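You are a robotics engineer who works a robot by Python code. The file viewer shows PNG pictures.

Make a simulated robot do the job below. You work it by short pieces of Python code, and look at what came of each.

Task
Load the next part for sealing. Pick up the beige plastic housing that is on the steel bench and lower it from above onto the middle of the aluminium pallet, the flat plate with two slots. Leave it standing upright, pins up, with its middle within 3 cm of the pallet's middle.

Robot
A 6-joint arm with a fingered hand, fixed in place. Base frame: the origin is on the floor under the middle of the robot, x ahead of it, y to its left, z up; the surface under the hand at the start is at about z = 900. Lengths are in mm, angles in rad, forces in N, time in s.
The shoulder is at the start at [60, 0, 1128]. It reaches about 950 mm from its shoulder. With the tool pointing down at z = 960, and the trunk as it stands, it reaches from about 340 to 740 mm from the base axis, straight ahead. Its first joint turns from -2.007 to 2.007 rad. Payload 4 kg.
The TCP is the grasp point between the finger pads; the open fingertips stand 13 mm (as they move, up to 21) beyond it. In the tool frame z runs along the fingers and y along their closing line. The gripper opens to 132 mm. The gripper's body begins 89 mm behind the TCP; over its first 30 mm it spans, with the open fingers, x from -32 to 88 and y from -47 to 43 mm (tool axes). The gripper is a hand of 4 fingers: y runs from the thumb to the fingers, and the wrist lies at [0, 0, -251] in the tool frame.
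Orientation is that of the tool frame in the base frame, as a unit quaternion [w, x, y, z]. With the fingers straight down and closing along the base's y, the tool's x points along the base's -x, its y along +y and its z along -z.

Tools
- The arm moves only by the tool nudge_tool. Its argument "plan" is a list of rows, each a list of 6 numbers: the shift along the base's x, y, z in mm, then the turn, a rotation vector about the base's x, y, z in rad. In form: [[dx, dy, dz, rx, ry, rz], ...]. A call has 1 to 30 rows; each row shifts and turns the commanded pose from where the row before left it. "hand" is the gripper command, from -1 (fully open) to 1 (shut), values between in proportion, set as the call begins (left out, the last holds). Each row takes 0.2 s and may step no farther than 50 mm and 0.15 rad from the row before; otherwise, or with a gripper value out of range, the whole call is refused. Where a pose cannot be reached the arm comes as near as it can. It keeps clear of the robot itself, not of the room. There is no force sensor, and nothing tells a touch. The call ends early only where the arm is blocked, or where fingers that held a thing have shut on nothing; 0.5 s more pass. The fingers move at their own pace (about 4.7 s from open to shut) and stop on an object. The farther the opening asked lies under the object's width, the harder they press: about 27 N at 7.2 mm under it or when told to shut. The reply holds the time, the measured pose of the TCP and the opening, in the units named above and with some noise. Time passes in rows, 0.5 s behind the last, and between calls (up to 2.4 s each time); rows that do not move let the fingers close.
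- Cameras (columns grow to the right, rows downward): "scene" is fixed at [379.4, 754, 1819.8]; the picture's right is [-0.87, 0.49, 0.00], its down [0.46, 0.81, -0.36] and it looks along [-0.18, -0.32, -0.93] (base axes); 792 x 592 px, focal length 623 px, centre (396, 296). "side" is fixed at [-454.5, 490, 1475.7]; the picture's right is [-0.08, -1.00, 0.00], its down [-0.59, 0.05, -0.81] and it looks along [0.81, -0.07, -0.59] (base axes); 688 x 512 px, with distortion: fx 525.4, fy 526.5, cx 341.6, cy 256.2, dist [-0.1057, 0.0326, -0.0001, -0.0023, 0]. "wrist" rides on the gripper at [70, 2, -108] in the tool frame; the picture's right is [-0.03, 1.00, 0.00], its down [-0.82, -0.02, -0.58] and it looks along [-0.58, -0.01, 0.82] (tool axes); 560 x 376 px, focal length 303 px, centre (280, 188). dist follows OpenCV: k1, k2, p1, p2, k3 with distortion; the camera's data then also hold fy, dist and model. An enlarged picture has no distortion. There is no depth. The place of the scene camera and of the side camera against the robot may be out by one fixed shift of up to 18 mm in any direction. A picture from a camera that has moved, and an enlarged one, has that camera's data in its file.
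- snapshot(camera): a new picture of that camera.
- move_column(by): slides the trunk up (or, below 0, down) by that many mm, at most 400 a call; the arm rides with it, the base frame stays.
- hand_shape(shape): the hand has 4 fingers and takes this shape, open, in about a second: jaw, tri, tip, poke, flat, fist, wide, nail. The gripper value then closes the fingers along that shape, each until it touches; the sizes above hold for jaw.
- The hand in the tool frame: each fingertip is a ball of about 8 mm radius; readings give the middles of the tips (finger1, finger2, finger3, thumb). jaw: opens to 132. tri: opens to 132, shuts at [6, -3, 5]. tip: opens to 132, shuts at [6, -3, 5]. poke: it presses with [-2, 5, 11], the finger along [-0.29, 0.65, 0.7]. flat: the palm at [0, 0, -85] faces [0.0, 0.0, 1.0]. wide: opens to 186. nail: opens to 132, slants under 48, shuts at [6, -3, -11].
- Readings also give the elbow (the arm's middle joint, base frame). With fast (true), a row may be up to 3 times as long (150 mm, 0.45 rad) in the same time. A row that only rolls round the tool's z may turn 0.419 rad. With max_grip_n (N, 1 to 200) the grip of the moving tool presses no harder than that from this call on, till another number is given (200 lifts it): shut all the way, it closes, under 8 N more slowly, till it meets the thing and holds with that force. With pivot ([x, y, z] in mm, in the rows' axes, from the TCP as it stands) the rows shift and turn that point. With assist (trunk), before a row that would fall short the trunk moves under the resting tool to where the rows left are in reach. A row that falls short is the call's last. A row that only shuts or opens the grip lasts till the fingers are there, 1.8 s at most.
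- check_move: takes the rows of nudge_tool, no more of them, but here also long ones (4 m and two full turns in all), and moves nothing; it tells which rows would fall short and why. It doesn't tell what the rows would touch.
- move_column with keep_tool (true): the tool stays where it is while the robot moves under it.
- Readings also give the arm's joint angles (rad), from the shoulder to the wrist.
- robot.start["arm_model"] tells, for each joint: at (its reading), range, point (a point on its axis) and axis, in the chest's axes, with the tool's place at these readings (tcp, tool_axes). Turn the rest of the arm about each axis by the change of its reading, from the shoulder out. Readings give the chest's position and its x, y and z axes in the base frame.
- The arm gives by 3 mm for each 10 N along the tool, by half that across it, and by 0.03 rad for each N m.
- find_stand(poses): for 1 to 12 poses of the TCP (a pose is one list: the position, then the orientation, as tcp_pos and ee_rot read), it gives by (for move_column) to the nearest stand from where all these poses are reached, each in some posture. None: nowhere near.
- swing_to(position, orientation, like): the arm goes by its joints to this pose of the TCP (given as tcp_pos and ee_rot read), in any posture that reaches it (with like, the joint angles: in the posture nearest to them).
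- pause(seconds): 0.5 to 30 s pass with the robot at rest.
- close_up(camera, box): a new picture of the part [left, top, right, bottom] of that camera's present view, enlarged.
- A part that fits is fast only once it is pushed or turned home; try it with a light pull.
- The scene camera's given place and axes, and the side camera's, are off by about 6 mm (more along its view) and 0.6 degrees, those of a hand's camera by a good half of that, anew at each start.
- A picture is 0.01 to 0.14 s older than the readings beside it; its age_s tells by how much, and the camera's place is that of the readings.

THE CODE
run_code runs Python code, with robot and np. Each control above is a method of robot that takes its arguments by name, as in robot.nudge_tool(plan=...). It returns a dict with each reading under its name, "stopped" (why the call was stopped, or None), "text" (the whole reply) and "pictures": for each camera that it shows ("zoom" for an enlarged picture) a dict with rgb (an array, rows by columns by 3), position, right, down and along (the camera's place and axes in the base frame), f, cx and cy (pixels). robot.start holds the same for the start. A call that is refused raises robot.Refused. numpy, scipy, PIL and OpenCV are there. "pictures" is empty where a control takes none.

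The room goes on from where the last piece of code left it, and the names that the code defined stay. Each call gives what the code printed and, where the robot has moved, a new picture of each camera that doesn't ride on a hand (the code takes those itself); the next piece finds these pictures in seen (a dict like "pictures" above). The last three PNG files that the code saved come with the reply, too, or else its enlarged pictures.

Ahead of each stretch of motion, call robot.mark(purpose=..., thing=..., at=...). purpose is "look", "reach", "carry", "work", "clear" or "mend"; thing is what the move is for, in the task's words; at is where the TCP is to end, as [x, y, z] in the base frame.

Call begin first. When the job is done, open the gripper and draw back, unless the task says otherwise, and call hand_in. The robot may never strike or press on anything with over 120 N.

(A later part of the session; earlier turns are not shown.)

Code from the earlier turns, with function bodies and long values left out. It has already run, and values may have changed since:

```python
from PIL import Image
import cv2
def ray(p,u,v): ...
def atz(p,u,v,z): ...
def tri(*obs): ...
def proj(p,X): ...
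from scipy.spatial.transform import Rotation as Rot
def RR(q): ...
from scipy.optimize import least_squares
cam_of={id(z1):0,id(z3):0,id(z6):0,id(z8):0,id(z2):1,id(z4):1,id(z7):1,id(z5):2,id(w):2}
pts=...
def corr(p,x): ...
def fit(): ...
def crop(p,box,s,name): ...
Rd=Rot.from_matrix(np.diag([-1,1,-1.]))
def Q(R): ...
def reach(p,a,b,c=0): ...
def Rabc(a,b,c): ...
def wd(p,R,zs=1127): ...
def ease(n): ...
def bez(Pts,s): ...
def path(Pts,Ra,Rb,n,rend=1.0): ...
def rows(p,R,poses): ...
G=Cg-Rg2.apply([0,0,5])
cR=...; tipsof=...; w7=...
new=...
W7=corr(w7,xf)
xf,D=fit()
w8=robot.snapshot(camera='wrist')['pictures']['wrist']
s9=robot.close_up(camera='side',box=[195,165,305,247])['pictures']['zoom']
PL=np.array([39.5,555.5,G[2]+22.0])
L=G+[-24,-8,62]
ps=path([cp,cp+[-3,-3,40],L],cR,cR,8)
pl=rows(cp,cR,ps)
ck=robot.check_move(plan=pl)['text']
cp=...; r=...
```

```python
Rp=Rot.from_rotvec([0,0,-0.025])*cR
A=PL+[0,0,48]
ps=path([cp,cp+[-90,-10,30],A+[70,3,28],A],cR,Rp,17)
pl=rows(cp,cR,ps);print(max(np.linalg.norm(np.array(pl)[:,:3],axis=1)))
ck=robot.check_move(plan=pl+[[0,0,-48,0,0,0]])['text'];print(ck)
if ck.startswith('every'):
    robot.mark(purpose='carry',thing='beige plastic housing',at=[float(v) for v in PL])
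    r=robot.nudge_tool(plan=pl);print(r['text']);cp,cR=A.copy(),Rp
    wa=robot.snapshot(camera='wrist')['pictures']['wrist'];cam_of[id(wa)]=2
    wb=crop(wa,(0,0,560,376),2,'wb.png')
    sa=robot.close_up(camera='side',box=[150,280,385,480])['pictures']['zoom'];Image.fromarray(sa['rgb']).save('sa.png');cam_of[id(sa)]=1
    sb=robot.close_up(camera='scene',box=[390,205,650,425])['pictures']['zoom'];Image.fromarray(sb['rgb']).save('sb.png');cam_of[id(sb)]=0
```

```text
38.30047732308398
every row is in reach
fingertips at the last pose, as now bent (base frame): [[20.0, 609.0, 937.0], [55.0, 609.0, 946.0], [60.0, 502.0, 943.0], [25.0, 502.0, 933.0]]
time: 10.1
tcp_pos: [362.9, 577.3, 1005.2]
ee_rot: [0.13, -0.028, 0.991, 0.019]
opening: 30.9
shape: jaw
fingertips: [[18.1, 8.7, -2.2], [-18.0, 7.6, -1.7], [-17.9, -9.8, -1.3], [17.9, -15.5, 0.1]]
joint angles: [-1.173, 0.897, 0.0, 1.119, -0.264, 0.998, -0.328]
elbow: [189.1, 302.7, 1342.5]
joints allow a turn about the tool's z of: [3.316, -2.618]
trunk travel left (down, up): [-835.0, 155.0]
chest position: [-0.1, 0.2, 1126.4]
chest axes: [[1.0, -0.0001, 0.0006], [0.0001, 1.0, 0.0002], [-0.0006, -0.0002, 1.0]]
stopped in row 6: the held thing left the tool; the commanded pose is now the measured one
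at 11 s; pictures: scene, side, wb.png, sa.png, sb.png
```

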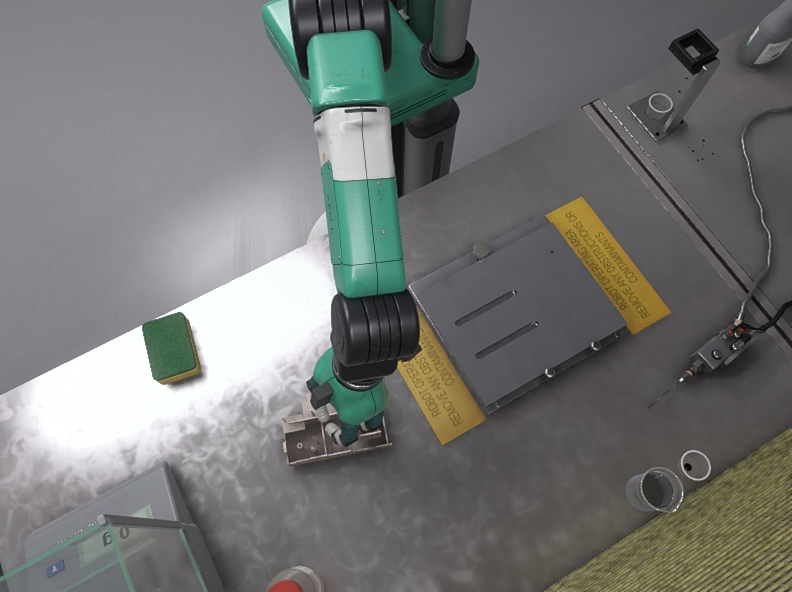

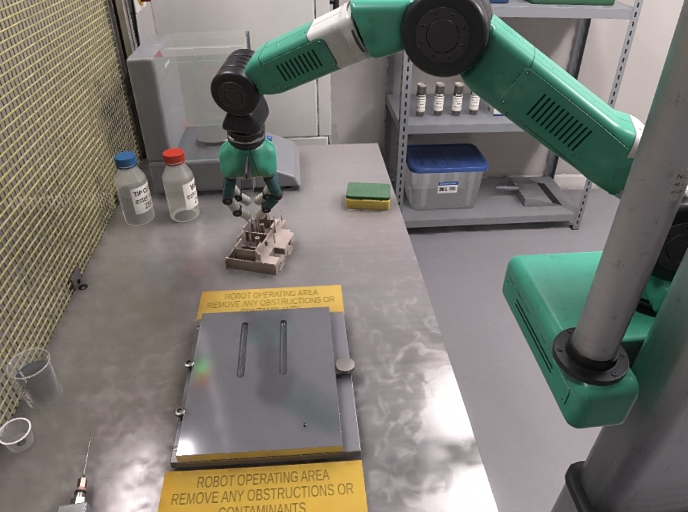

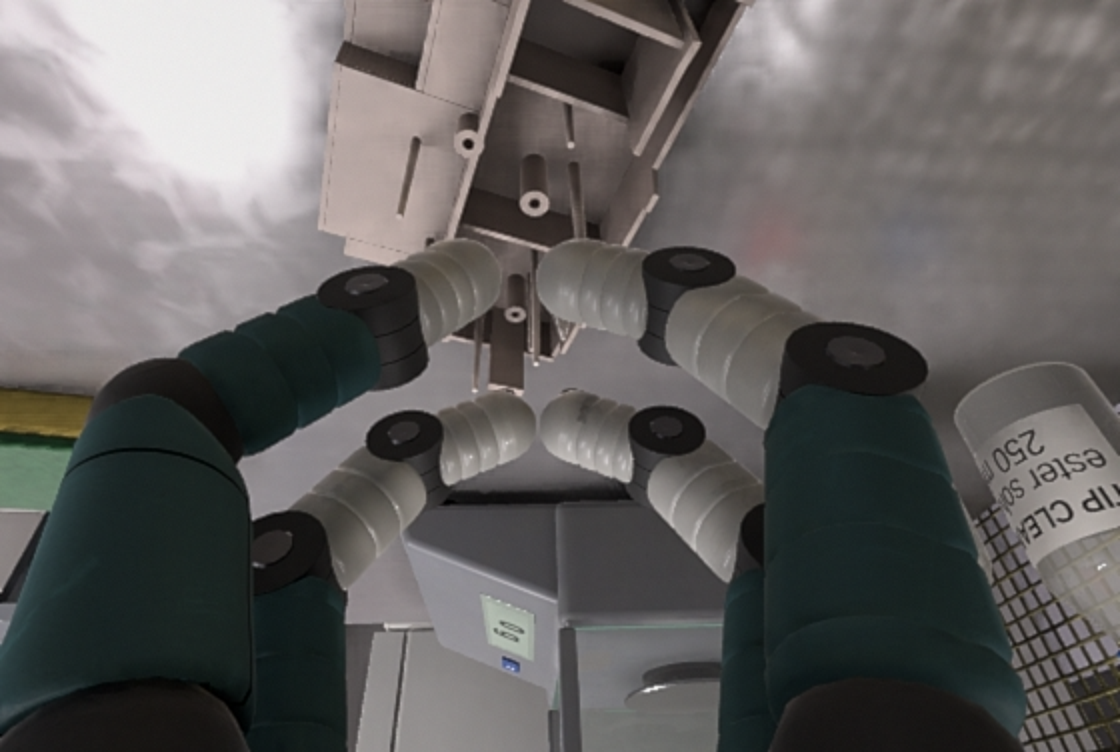

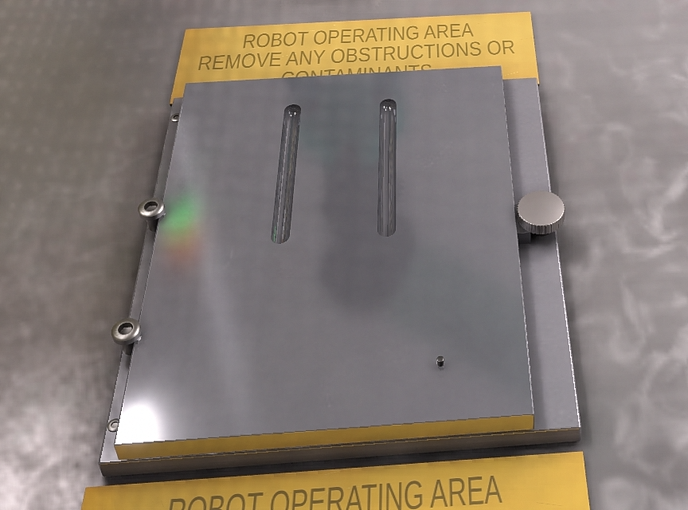

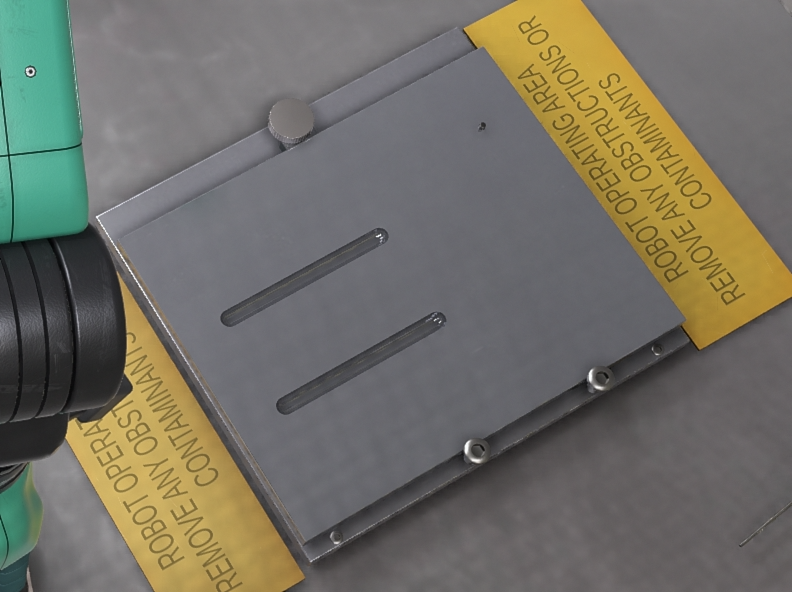

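```python
r4=r
sc=robot.close_up(camera='side',box=[210,185,310,280]);print(sc['text']);sc=sc['pictures']['zoom'];cam_of[id(sc)]=1
sc2=crop(sc,(60,0,630,510),2,'sc2.png')
sd=robot.close_up(camera='scene',box=[272,380,404,478])['pictures']['zoom'];cam_of[id(sd)]=0
sd2=crop(sd,(0,0,792,592),2,'sd2.png')
wc=robot.snapshot(camera='wrist')['pictures']['wrist'];cam_of[id(wc)]=2
wc2=crop(wc,(0,0,560,376),2,'wc2.png')
```

```text
5.34 times; it has an f, cx and cy of its own
at 11 s; pictures: sc2.png, sd2.png, wc2.png
```

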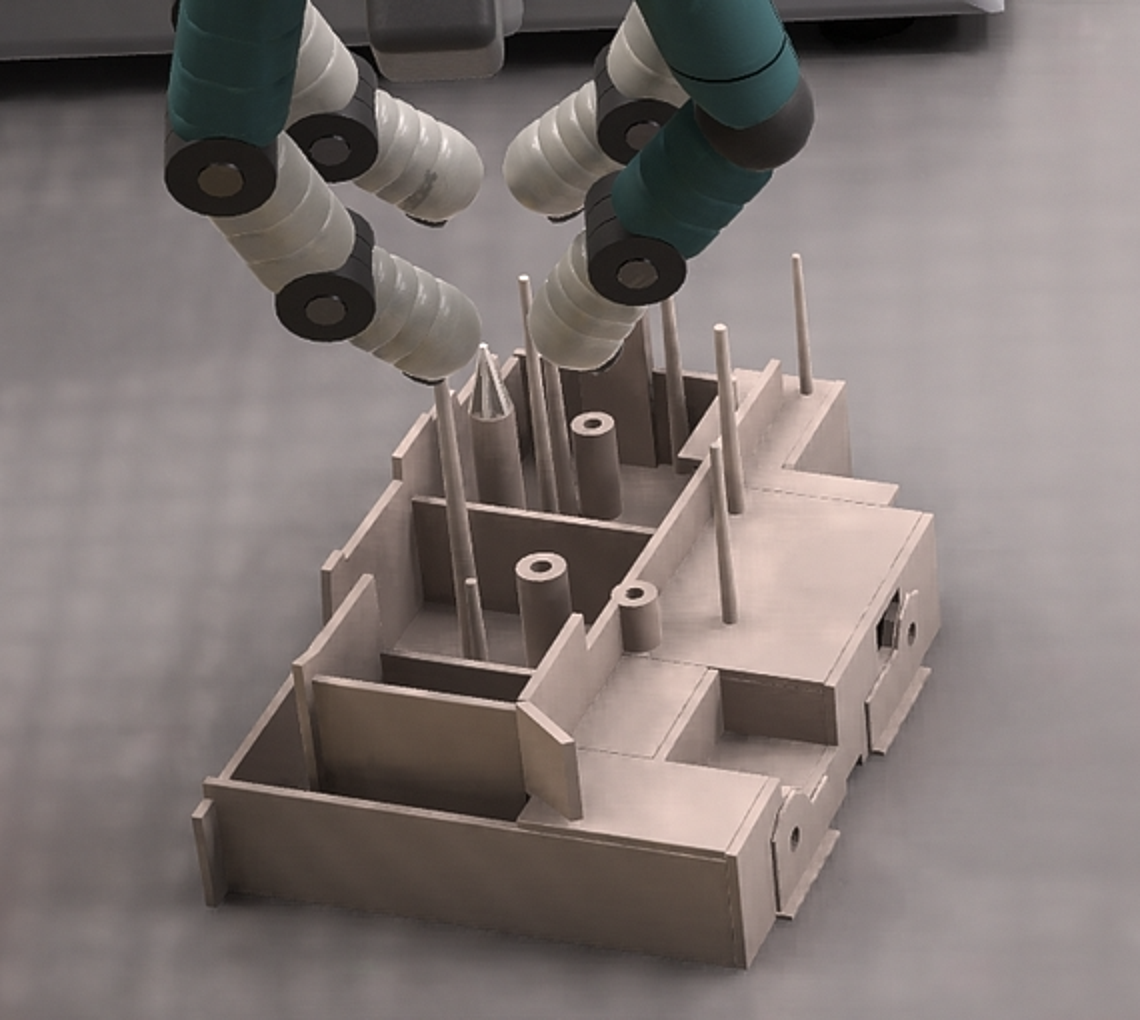

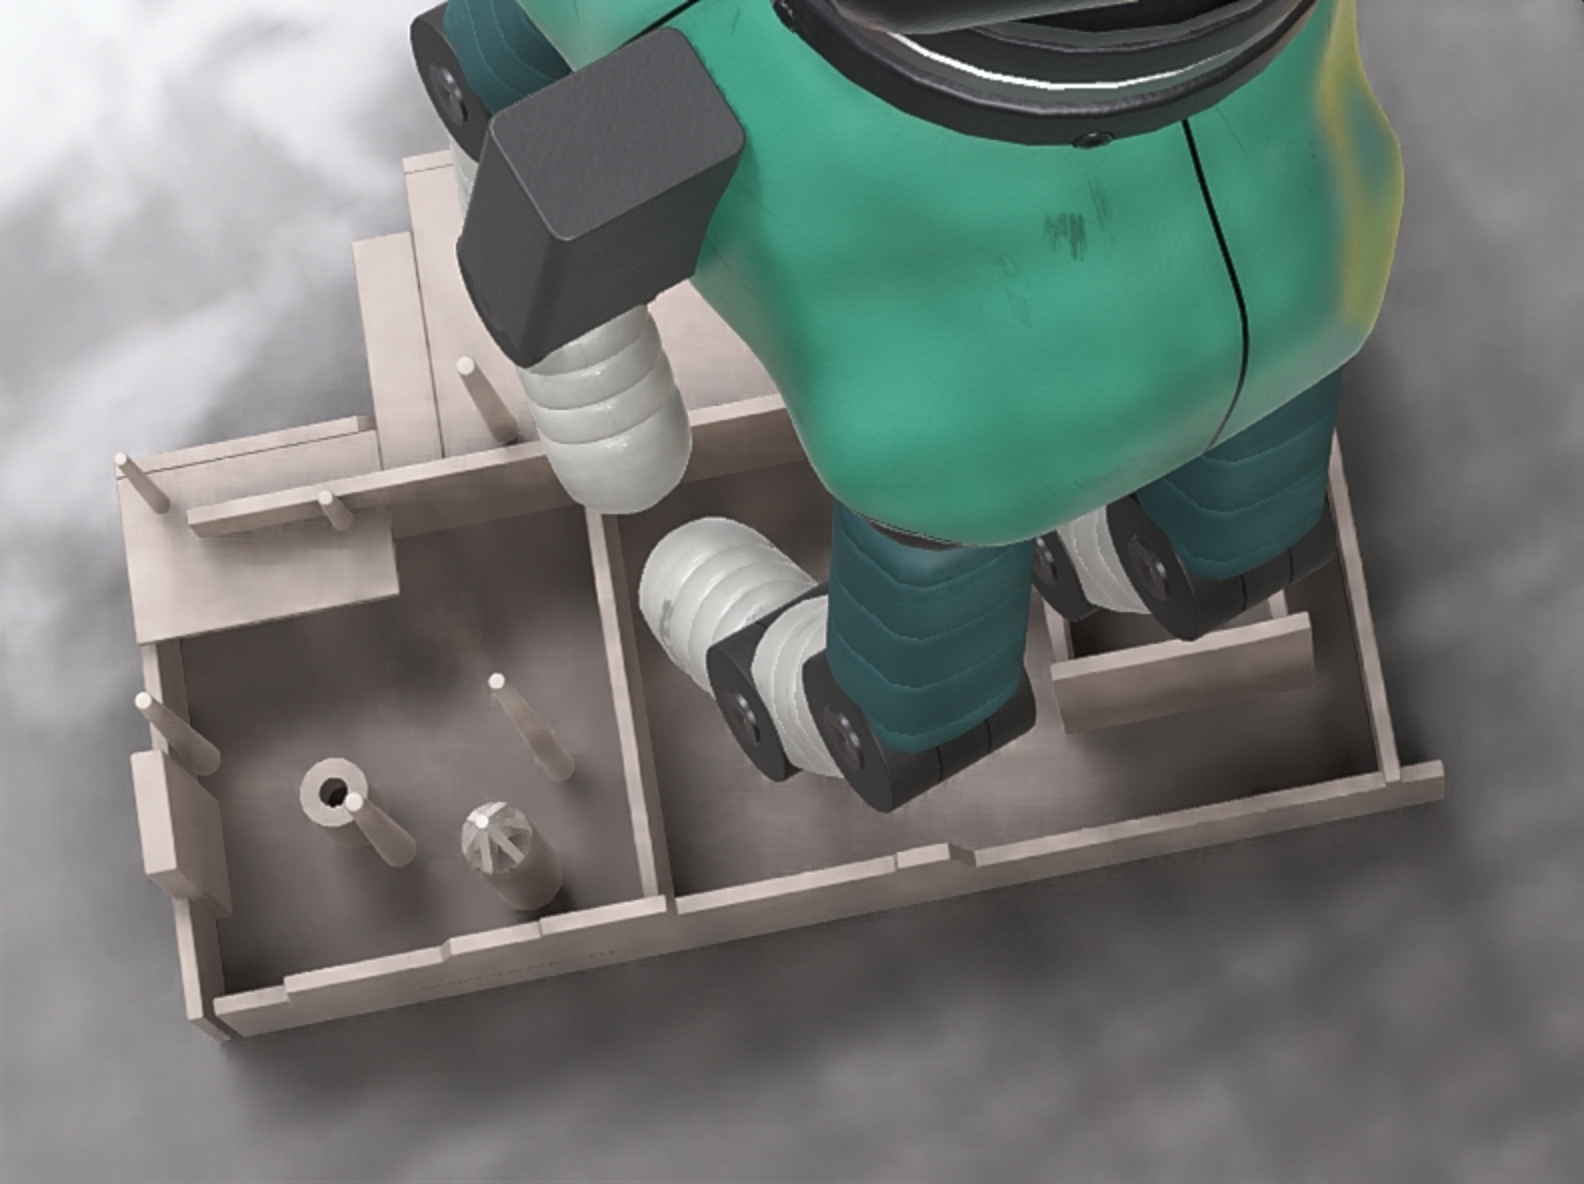

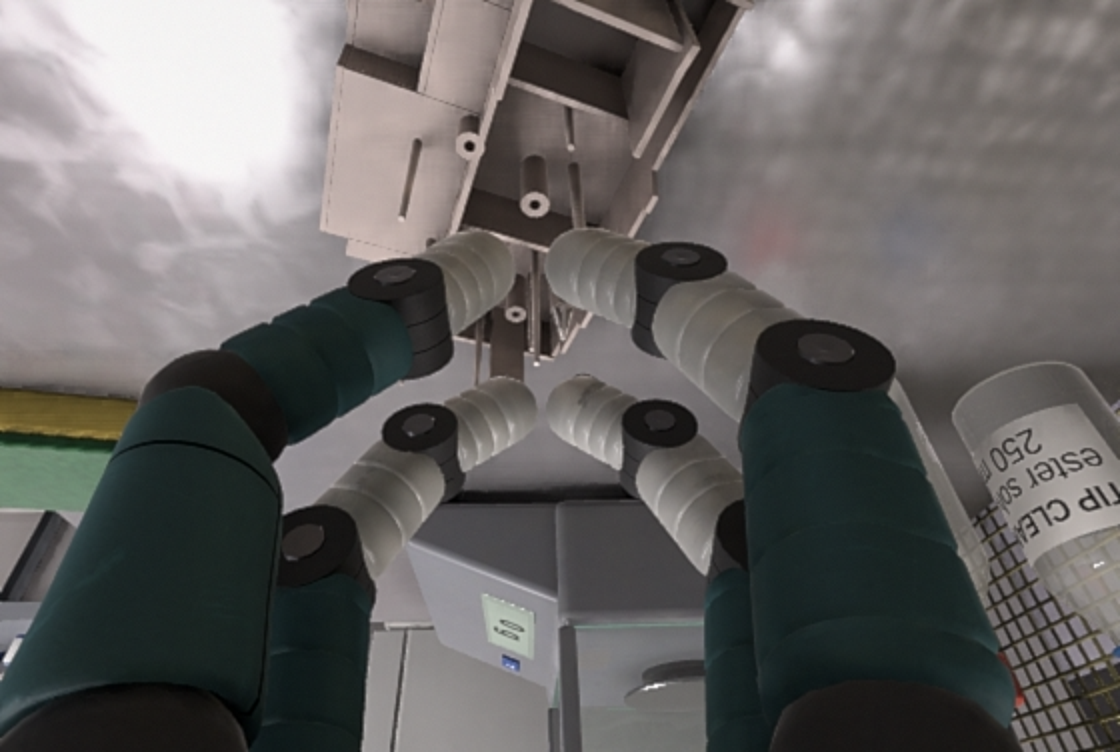

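```python
obs=[('nr',sc2,738,853),('nl',sc2,207,780),('boss',sc2,635,593),('boss2',sc2,540,566),('pin',sc2,715,445),('pinfar',sc2,796,257),('deck',sc2,934,514),('deckn',sc2,834,686),('pin2',sc2,720,328),('pin3',sc2,524,278),('notchn',sc2,780,779),
('deck',sd2,403,158),('pinfar',sd2,121,460),('pin2',sd2,465,365),('pin3',sd2,496,681),('nl',sd2,1396,779),('steptop',sd2,948,851),('segend',sd2,665,904),('seg1',sd2,975,858),
('boss',wc2,470,146),('boss2',wc2,535,204),('pin',wc2,402,219),('deck',wc2,320,231),('deckn',wc2,337,64)]
Hc0=np.array([497.5,599.0,0])
def posefit(obs,x0,free_z=False):
    def res(x):
        o=[]
        for n,p,u,v in obs:
            q=corr(p,xf);X=Rot.from_rotvec([0,0,x[2]]).apply(D[n]-Hc0)+[x[0],x[1],x[3] if free_z else 0]
            o+=list((proj(q,X)-(u,v))*((X-q['position'])@q['along'])/q['f'])
        return o
    so=least_squares(res,x0);return so.x.round(3),np.abs(so.fun).max().round(1)
print(posefit(obs,[380,570,-.3]))
for p in (sc2,sd2,wc2):print(posefit([o for o in obs if o[1] is p],[380,570,-.3]))
print(posefit(obs,[380,570,-.3,0],True))
print(r4['tcp_pos'],r4['ee_rot'],wc['position'],wa['position'])
```

```text
(array([373.204, 564.536,  -0.323]), np.float64(1.4))
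(array([374.166, 564.82 ,  -0.319]), np.float64(0.8))
(array([372.742, 564.56 ,  -0.329]), np.float64(0.9))
(array([373.222, 564.215,  -0.323]), np.float64(0.3))
(array([372.787, 564.595,  -0.324,   0.9  ]), np.float64(1.0))
[362.9, 577.3, 1005.2] [0.13, -0.028, 0.991, 0.019] [ 267.5  570.3 1091.5] [ 269.2  572.6 1090.3]
at 11 s; pictures: none, as the robot has not moved
```

```python
cp,cR=np.array(r4['tcp_pos']),RR(r4['ee_rot'])
yaw=-0.323;Rh=Rot.from_rotvec([0,0,yaw])
G2=np.array([373.1,564.5,917.0])+Rh.apply([5,0,0]);Rg3=Rh*Rd
up=G2+[0,0,78]
pl=rows(cp,cR,path([cp,up+[0,0,8],up],cR,Rg3,14))
ck=robot.check_move(plan=pl+[[0,0,-78,0,0,0]])['text'];print(G2,ck)
if ck.startswith('every'):
    robot.mark(purpose='mend',thing='beige plastic housing',at=[float(v) for v in G2])
    r=robot.nudge_tool(plan=pl,hand=-0.76);print(r['text']);cp,cR=up.copy(),Rg3
    err=np.array(r['tcp_pos'])-up;er=(RR(r['ee_rot'])*Rg3.inv()).as_rotvec();print(err,er)
    if r['stopped'] is None and r['opening']>82 and np.abs(err).max()<3 and np.abs(er).max()<0.015:
        r=robot.nudge_tool(plan=rows(cp,cR,path([cp,G2],cR,cR,8)));print(r['text']);cp=G2.copy()
        print(tipsof(r).round(1))
    wa=robot.snapshot(camera='wrist')['pictures']['wrist'];cam_of[id(wa)]=2
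    wb=crop(wa,(0,0,560,376),2,'wb.png')
    se=robot.close_up(camera='side',box=[205,195,320,281])['pictures']['zoom'];cam_of[id(se)]=1
    se2=crop(se,(0,0,688,510),2,'se2.png')
```

```text
[377.84143724 562.91293576 917.        ] every row is in reach
fingertips at the last pose, as now bent (base frame): [[363.0, 578.0, 911.0], [397.0, 565.0, 911.0], [392.0, 549.0, 910.0], [357.0, 558.0, 911.0]]
time: 14.0
tcp_pos: [376.6, 563.6, 994.0]
ee_rot: [-0.001, 0.16, 0.987, -0.001]
opening: 116.0
shape: jaw
fingertips: [[18.1, 66.6, 5.2], [-17.9, 66.1, 5.1], [-18.6, -66.6, 4.8], [17.7, -66.3, 5.3]]
joint angles: [-1.058, 1.012, 0.0, 0.876, 0.002, 1.257, -0.194]
elbow: [233.9, 306.4, 1303.5]
joints allow a turn about the tool's z of: [3.142, -2.793]
trunk travel left (down, up): [-835.0, 155.0]
chest position: [0.3, 0.4, 1126.4]
chest axes: [[1.0, 0.0, 0.0001], [0.0, 1.0, 0.0], [-0.0001, 0.0, 1.0]]
[-1.24143724  0.68706424 -1.        ] [-0.00165257  0.00229584  0.00158124]
time: 16.0
tcp_pos: [378.2, 563.2, 916.2]
ee_rot: [-0.001, 0.16, 0.987, -0.001]
opening: 116.0
shape: jaw
fingertips: [[18.1, 66.6, 5.2], [-17.9, 66.1, 5.1], [-18.6, -66.6, 4.8], [17.7, -66.3, 5.3]]
joint angles: [-1.058, 1.098, 0.0, 0.951, 0.002, 1.094, -0.194]
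elbow: [239.0, 318.9, 1271.1]
joints allow a turn about the tool's z of: [3.142, -2.793]
trunk travel left (down, up): [-835.0, 155.0]
chest position: [0.4, 0.4, 1126.4]
chest axes: [[1.0, 0.0, 0.0], [0.0, 1.0, 0.0], [0.0, 0.0, 1.0]]
[[382.1 632.1 910.9]
 [416.1 620.3 910.9]
 [374.8 494.1 911.5]
 [340.4 505.9 911.1]]
at 16 s; pictures: scene, side, wb.png, se2.png
```

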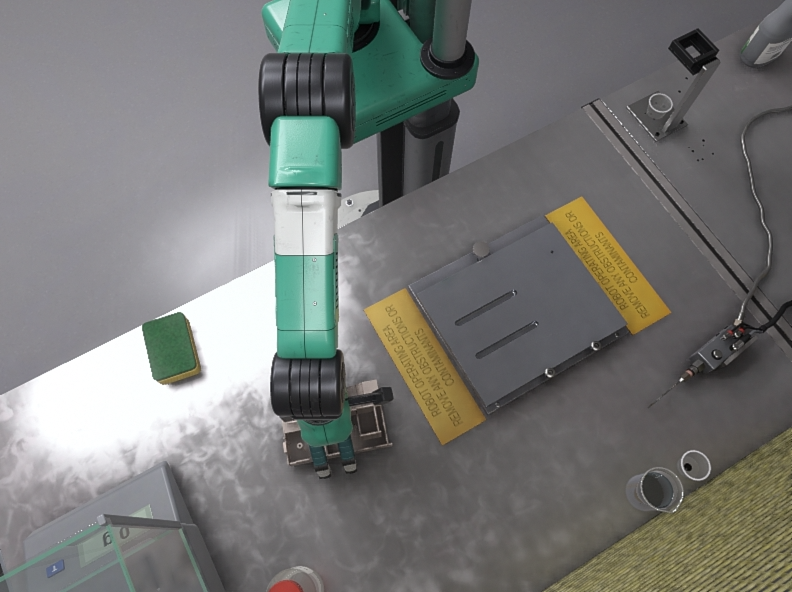

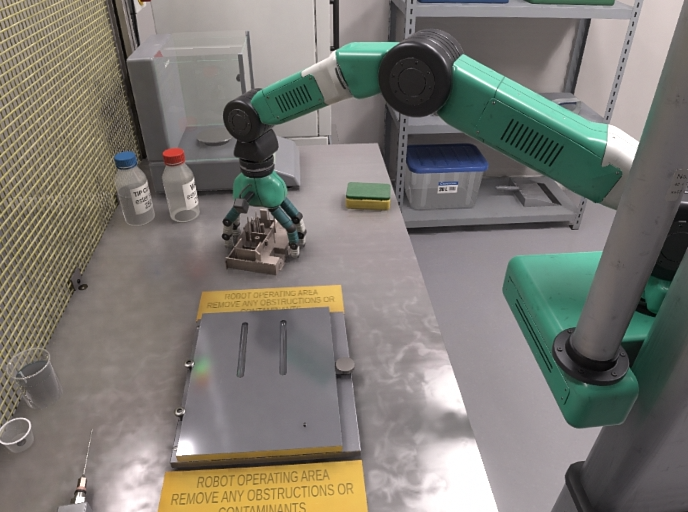

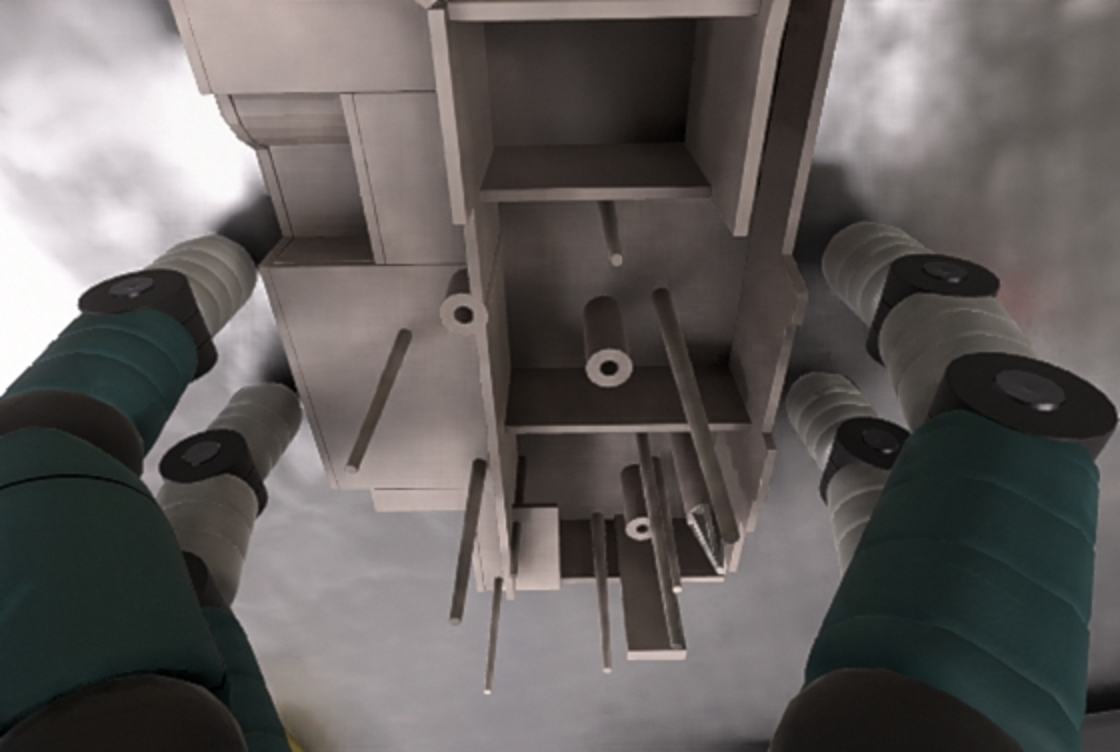

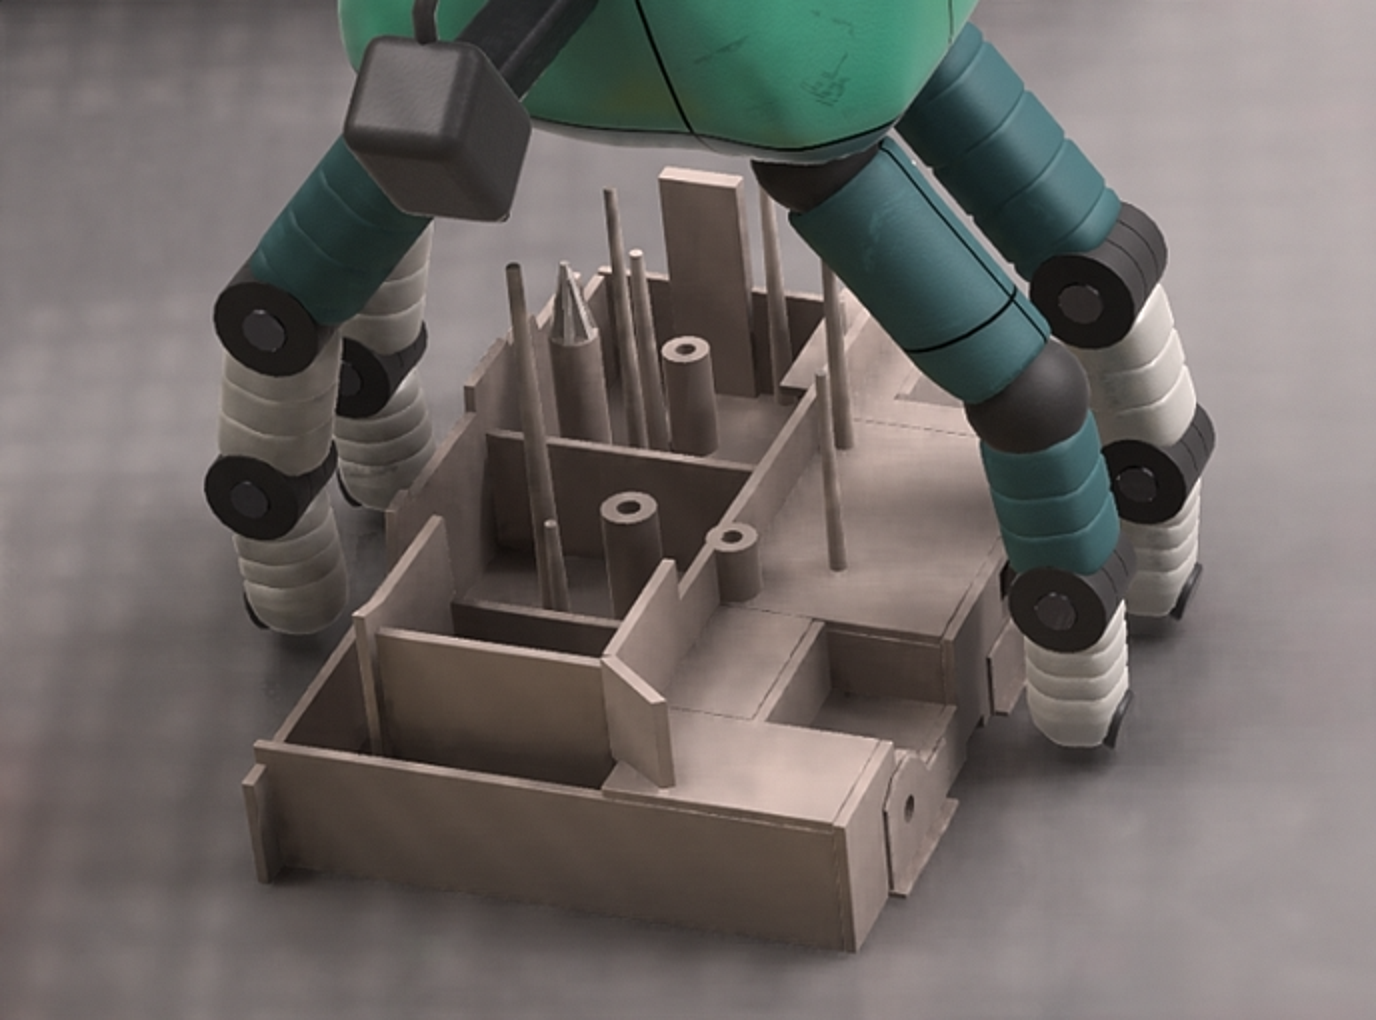

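```python
r=robot.nudge_tool(plan=[[0,0,0,0,0,0]],hand=-0.29,max_grip_n=20);print(r['text']);print(tipsof(r).round(1));r5=r
wg=robot.snapshot(camera='wrist')['pictures']['wrist'];cam_of[id(wg)]=2
wg2=crop(wg,(0,0,560,376),2,'wg2.png')
se=robot.close_up(camera='side',box=[205,195,320,281])['pictures']['zoom'];cam_of[id(se)]=1
se2=crop(se,(0,0,688,510),2,'se2.png')
```

```text
time: 17.2
tcp_pos: [378.2, 563.1, 916.4]
ee_rot: [-0.002, 0.16, 0.987, -0.002]
opening: 91.9
shape: jaw
fingertips: [[18.4, 52.0, 5.8], [-18.0, 50.9, 5.3], [-18.4, -55.6, 4.4], [19.3, -54.7, 5.9]]
joint angles: [-1.058, 1.098, 0.0, 0.951, 0.002, 1.096, -0.195]
elbow: [239.0, 318.9, 1271.1]
joints allow a turn about the tool's z of: [3.142, -2.793]
trunk travel left (down, up): [-835.0, 155.0]
chest position: [0.4, 0.4, 1126.4]
chest axes: [[1.0, 0.0, 0.0], [0.0, 1.0, 0.0], [0.0, 0.0, 1.0]]
[[377.1 618.2 910.4]
 [411.3 605.7 910.8]
 [378.1 504.5 912.2]
 [342.6 517.3 910.8]]
at 17 s; pictures: scene, side, wg2.png, se2.png
```

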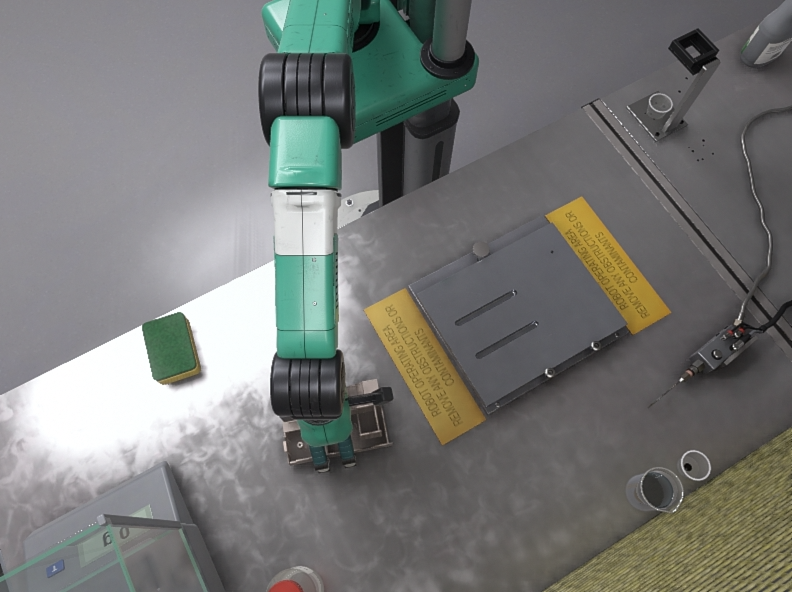

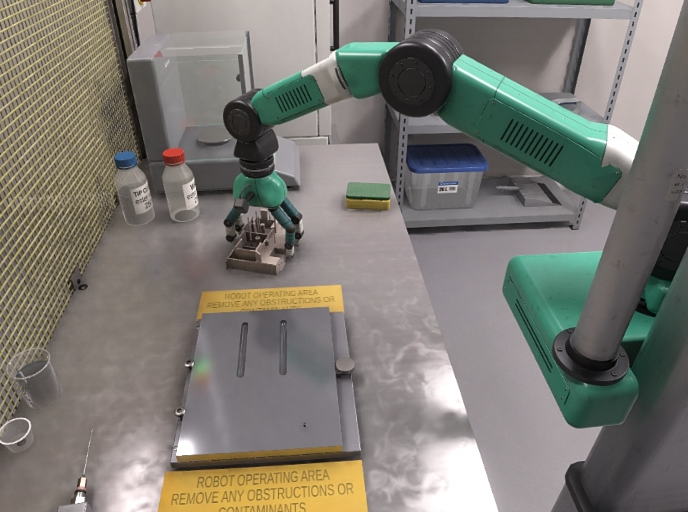

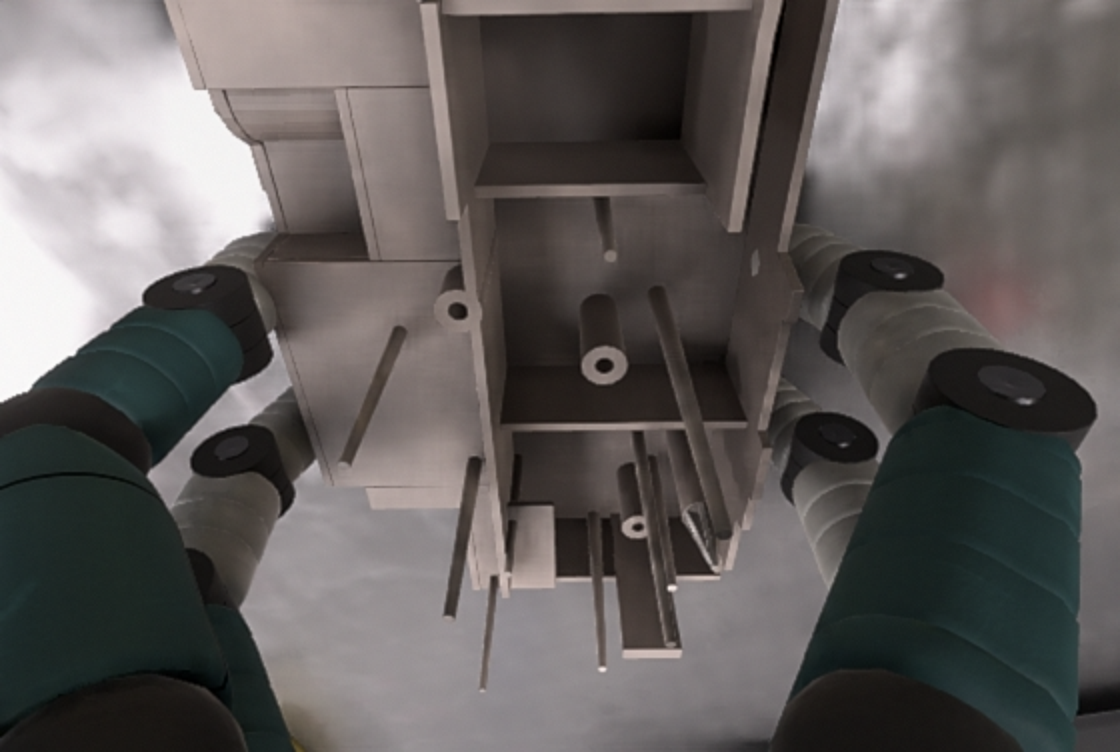

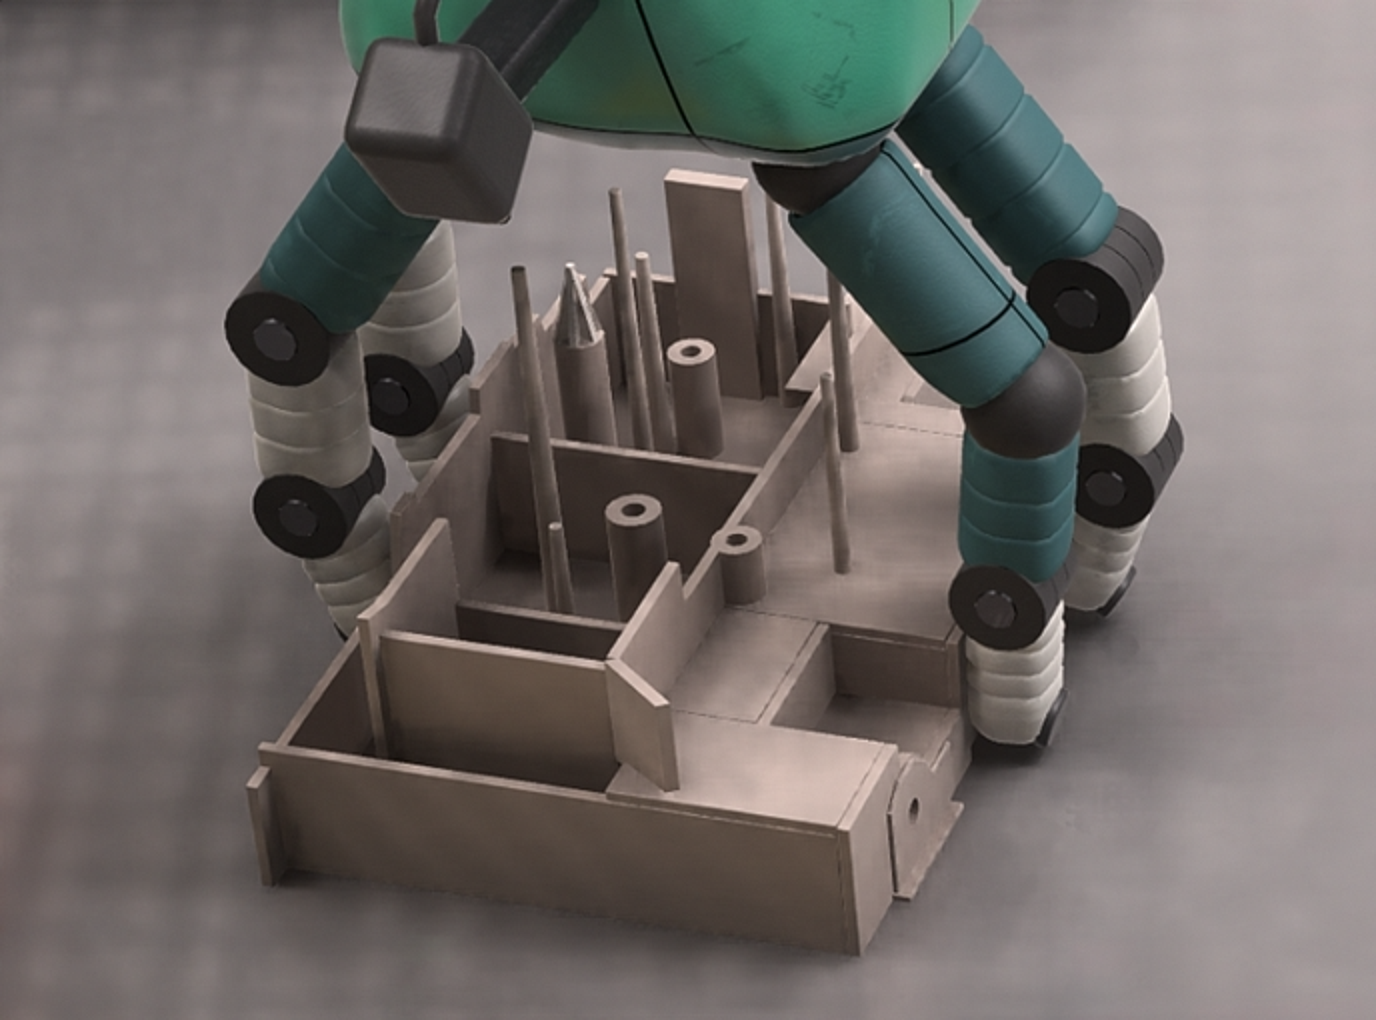

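```python
PL=np.array([43.5+5,554.5+1.5,G2[2]+22.0])
robot.mark(purpose='carry',thing='beige plastic housing',at=[float(v) for v in PL])
L=cp+[-8,0,34]
r=robot.nudge_tool(plan=rows(cp,cR,path([cp,cp+[0,0,22],L],cR,cR,7)));print(r['text']);cp=L.copy()
def slip(a,b):
    A=cv2.cvtColor(a['rgb'],cv2.COLOR_RGB2GRAY);B=cv2.cvtColor(b['rgb'],cv2.COLOR_RGB2GRAY);o=[]
    for u,v in ((457,311),(604,365),(635,526),(345,90),(735,228),(375,258),(540,510)):
        T=A[v-24:v+24,u-24:u+24];S=B[v-60:v+60,u-60:u+60];m=cv2.matchTemplate(S,T,cv2.TM_CCOEFF_NORMED);_,s,_,l=cv2.minMaxLoc(m);o.append((l[0]-36,l[1]-36,round(s,2)))
    return o
wa=robot.snapshot(camera='wrist')['pictures']['wrist'];cam_of[id(wa)]=2
wb=crop(wa,(0,0,560,376),2,'wb.png');print(slip(wg2,wb))
se=robot.close_up(camera='side',box=[205,185,320,271])['pictures']['zoom'];cam_of[id(se)]=1
se2=crop(se,(0,0,688,510),2,'se2.png')
```

```text
time: 18.9
tcp_pos: [369.3, 563.5, 949.1]
ee_rot: [-0.001, 0.16, 0.987, -0.002]
opening: 91.1
shape: jaw
fingertips: [[18.4, 52.0, 5.8], [-18.0, 50.9, 5.3], [-18.4, -55.6, 4.4], [19.3, -54.7, 5.9]]
joint angles: [-1.068, 1.042, 0.0, 0.962, 0.002, 1.141, -0.183]
elbow: [230.5, 311.0, 1293.8]
joints allow a turn about the tool's z of: [3.142, -2.793]
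trunk travel left (down, up): [-835.0, 155.0]
chest position: [0.5, 0.5, 1126.4]
chest axes: [[1.0, 0.0, -0.0001], [0.0, 1.0, -0.0001], [0.0001, 0.0001, 1.0]]
[(0, -2, 0.96), (0, -1, 0.99), (0, 0, 0.99), (1, -2, 0.92), (1, -1, 0.99), (0, -2, 0.98), (-1, 0, 0.99)]
at 19 s; pictures: scene, side, wb.png, se2.png
```

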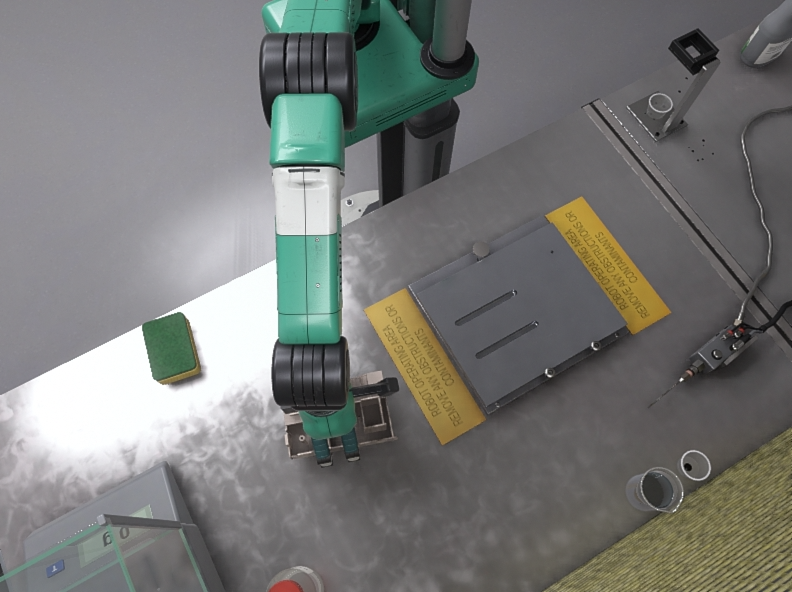

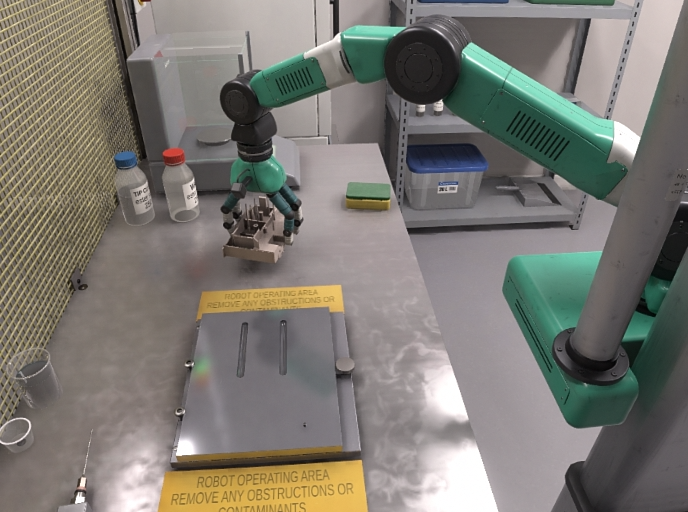

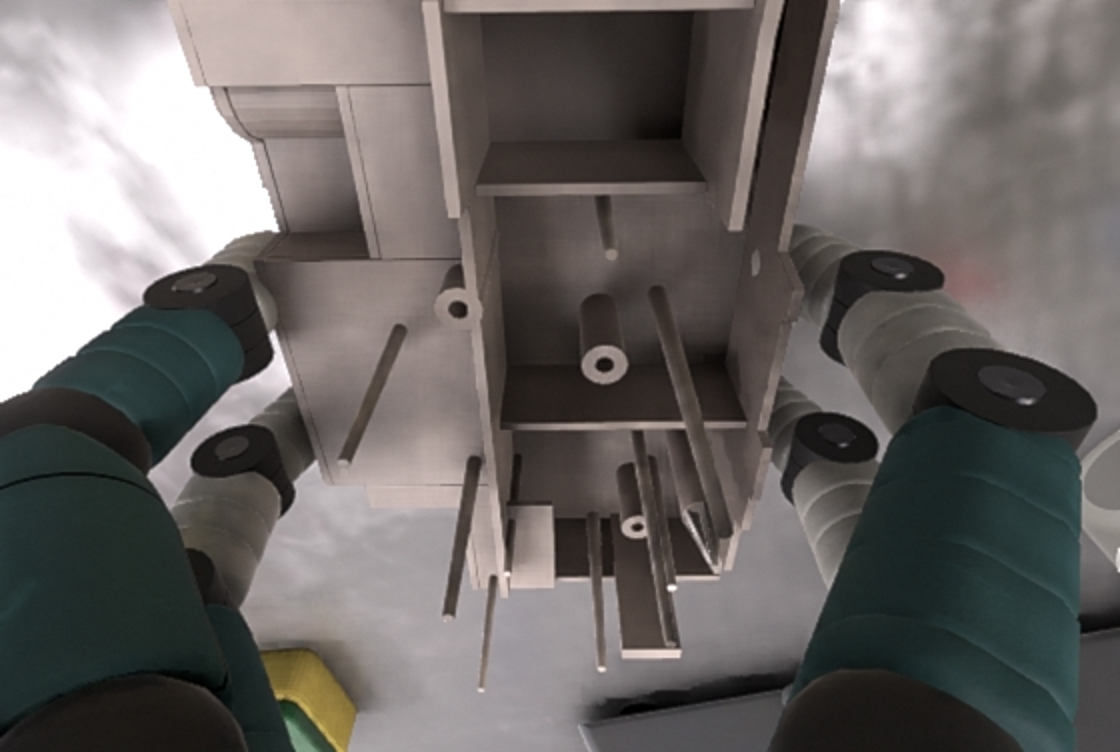

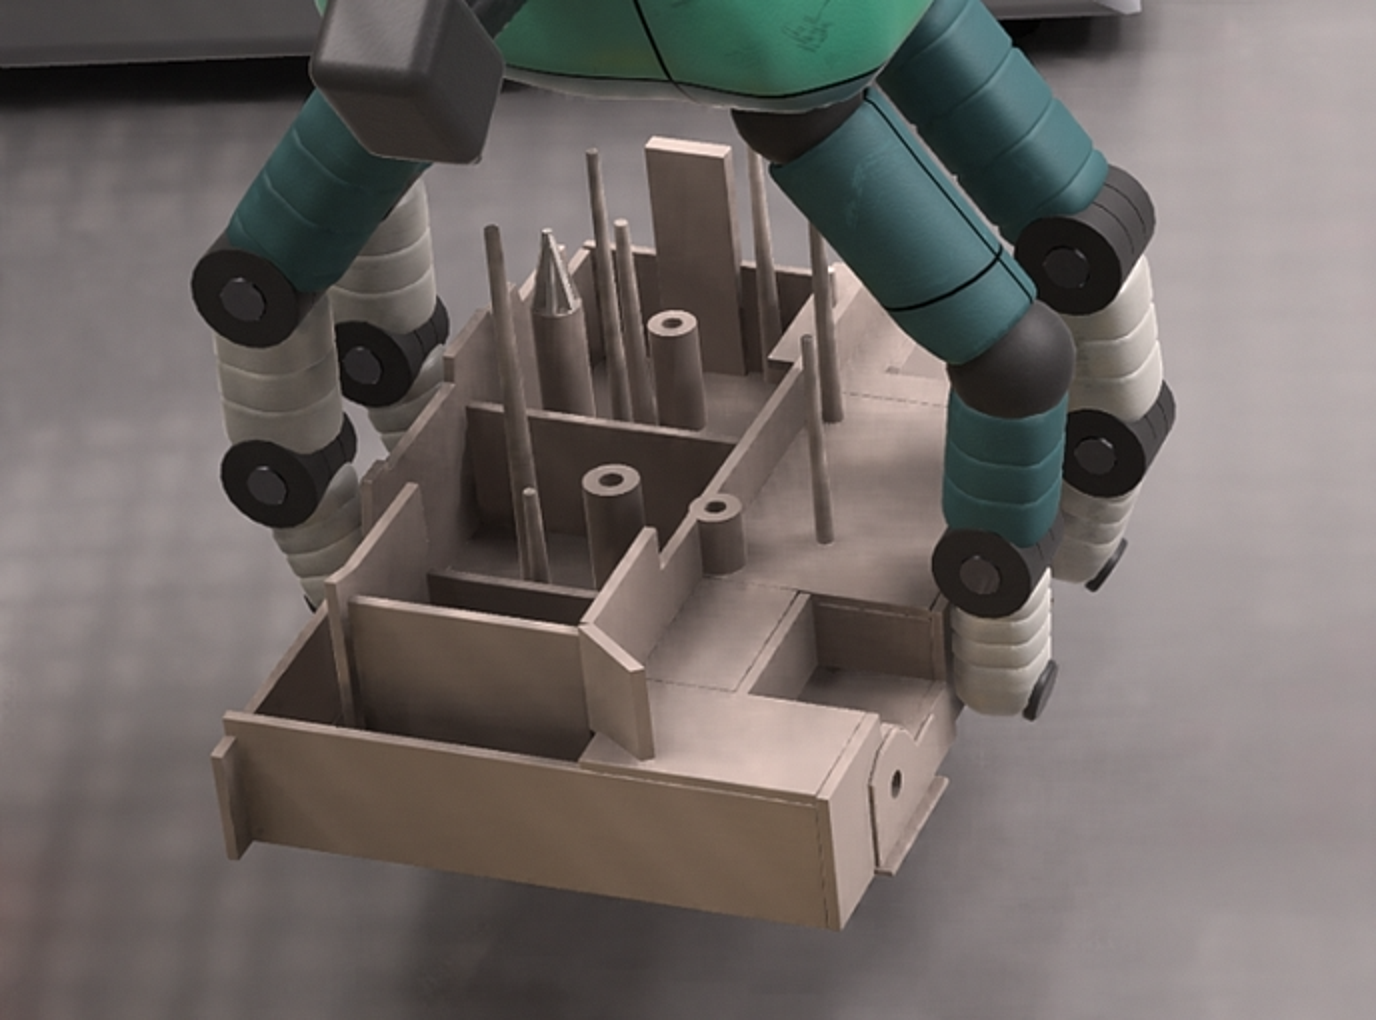

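```python
A=PL+[0,0,36]
ps=path([cp,cp+[-40,-1,40],A+[60,1,14],A],cR,Rd,22,0.95)
for p,R in ps[::3]:print(p.round())
pl=rows(cp,cR,ps)
ck=robot.check_move(plan=pl+[[0,0,-36,0,0,0]])['text'];print(ck)
if ck.startswith('every'):
    robot.mark(purpose='carry',thing='beige plastic housing',at=[float(v) for v in PL])
    r=robot.nudge_tool(plan=pl);print(r['text']);cp,cR=A.copy(),Rd
    wa=robot.snapshot(camera='wrist')['pictures']['wrist'];cam_of[id(wa)]=2
    wb=crop(wa,(0,0,560,376),2,'wb.png');print(slip(wg2,wb))
    sa=robot.close_up(camera='side',box=[150,280,385,480])['pictures']['zoom'];cam_of[id(sa)]=1;sa2=crop(sa,(0,0,688,510),2,'sa2.png')
    sb=robot.close_up(camera='scene',box=[390,205,650,425])['pictures']['zoom'];cam_of[id(sb)]=0;sb2=crop(sb,(0,0,792,592),2,'sb2.png')
```

```text
[368. 563. 952.]
[345. 562. 965.]
[297. 561. 976.]
[234. 560. 982.]
[168. 558. 984.]
[108. 557. 982.]
[ 65. 556. 978.]
[ 48. 556. 975.]
every row is in reach
fingertips at the last pose, as now bent (base frame): [[30.0, 608.0, 932.0], [66.0, 608.0, 932.0], [66.0, 502.0, 933.0], [29.0, 501.0, 932.0]]
time: 23.8
tcp_pos: [48.4, 555.5, 974.3]
ee_rot: [0.001, -0.001, 1.0, -0.001]
opening: 91.1
shape: jaw
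fingertips: [[18.4, 52.0, 5.8], [-18.0, 50.9, 5.3], [-18.4, -55.6, 4.4], [19.3, -54.7, 5.9]]
joint angles: [-1.592, 0.768, 0.0, 1.47, -0.002, 0.904, 0.023]
elbow: [53.6, 298.0, 1384.2]
joints allow a turn about the tool's z of: [2.967, -2.967]
trunk travel left (down, up): [-835.0, 155.0]
chest position: [0.4, 0.4, 1126.4]
chest axes: [[1.0, 0.0, 0.0], [0.0, 1.0, 0.0], [0.0, 0.0, 1.0]]
[(0, -2, 0.97), (0, -1, 0.98), (0, 0, 0.98), (1, -2, 0.88), (1, -2, 0.95), (0, -2, 0.98), (-1, 0, 0.98)]
at 24 s; pictures: scene, side, wb.png, sa2.png, sb2.png
```

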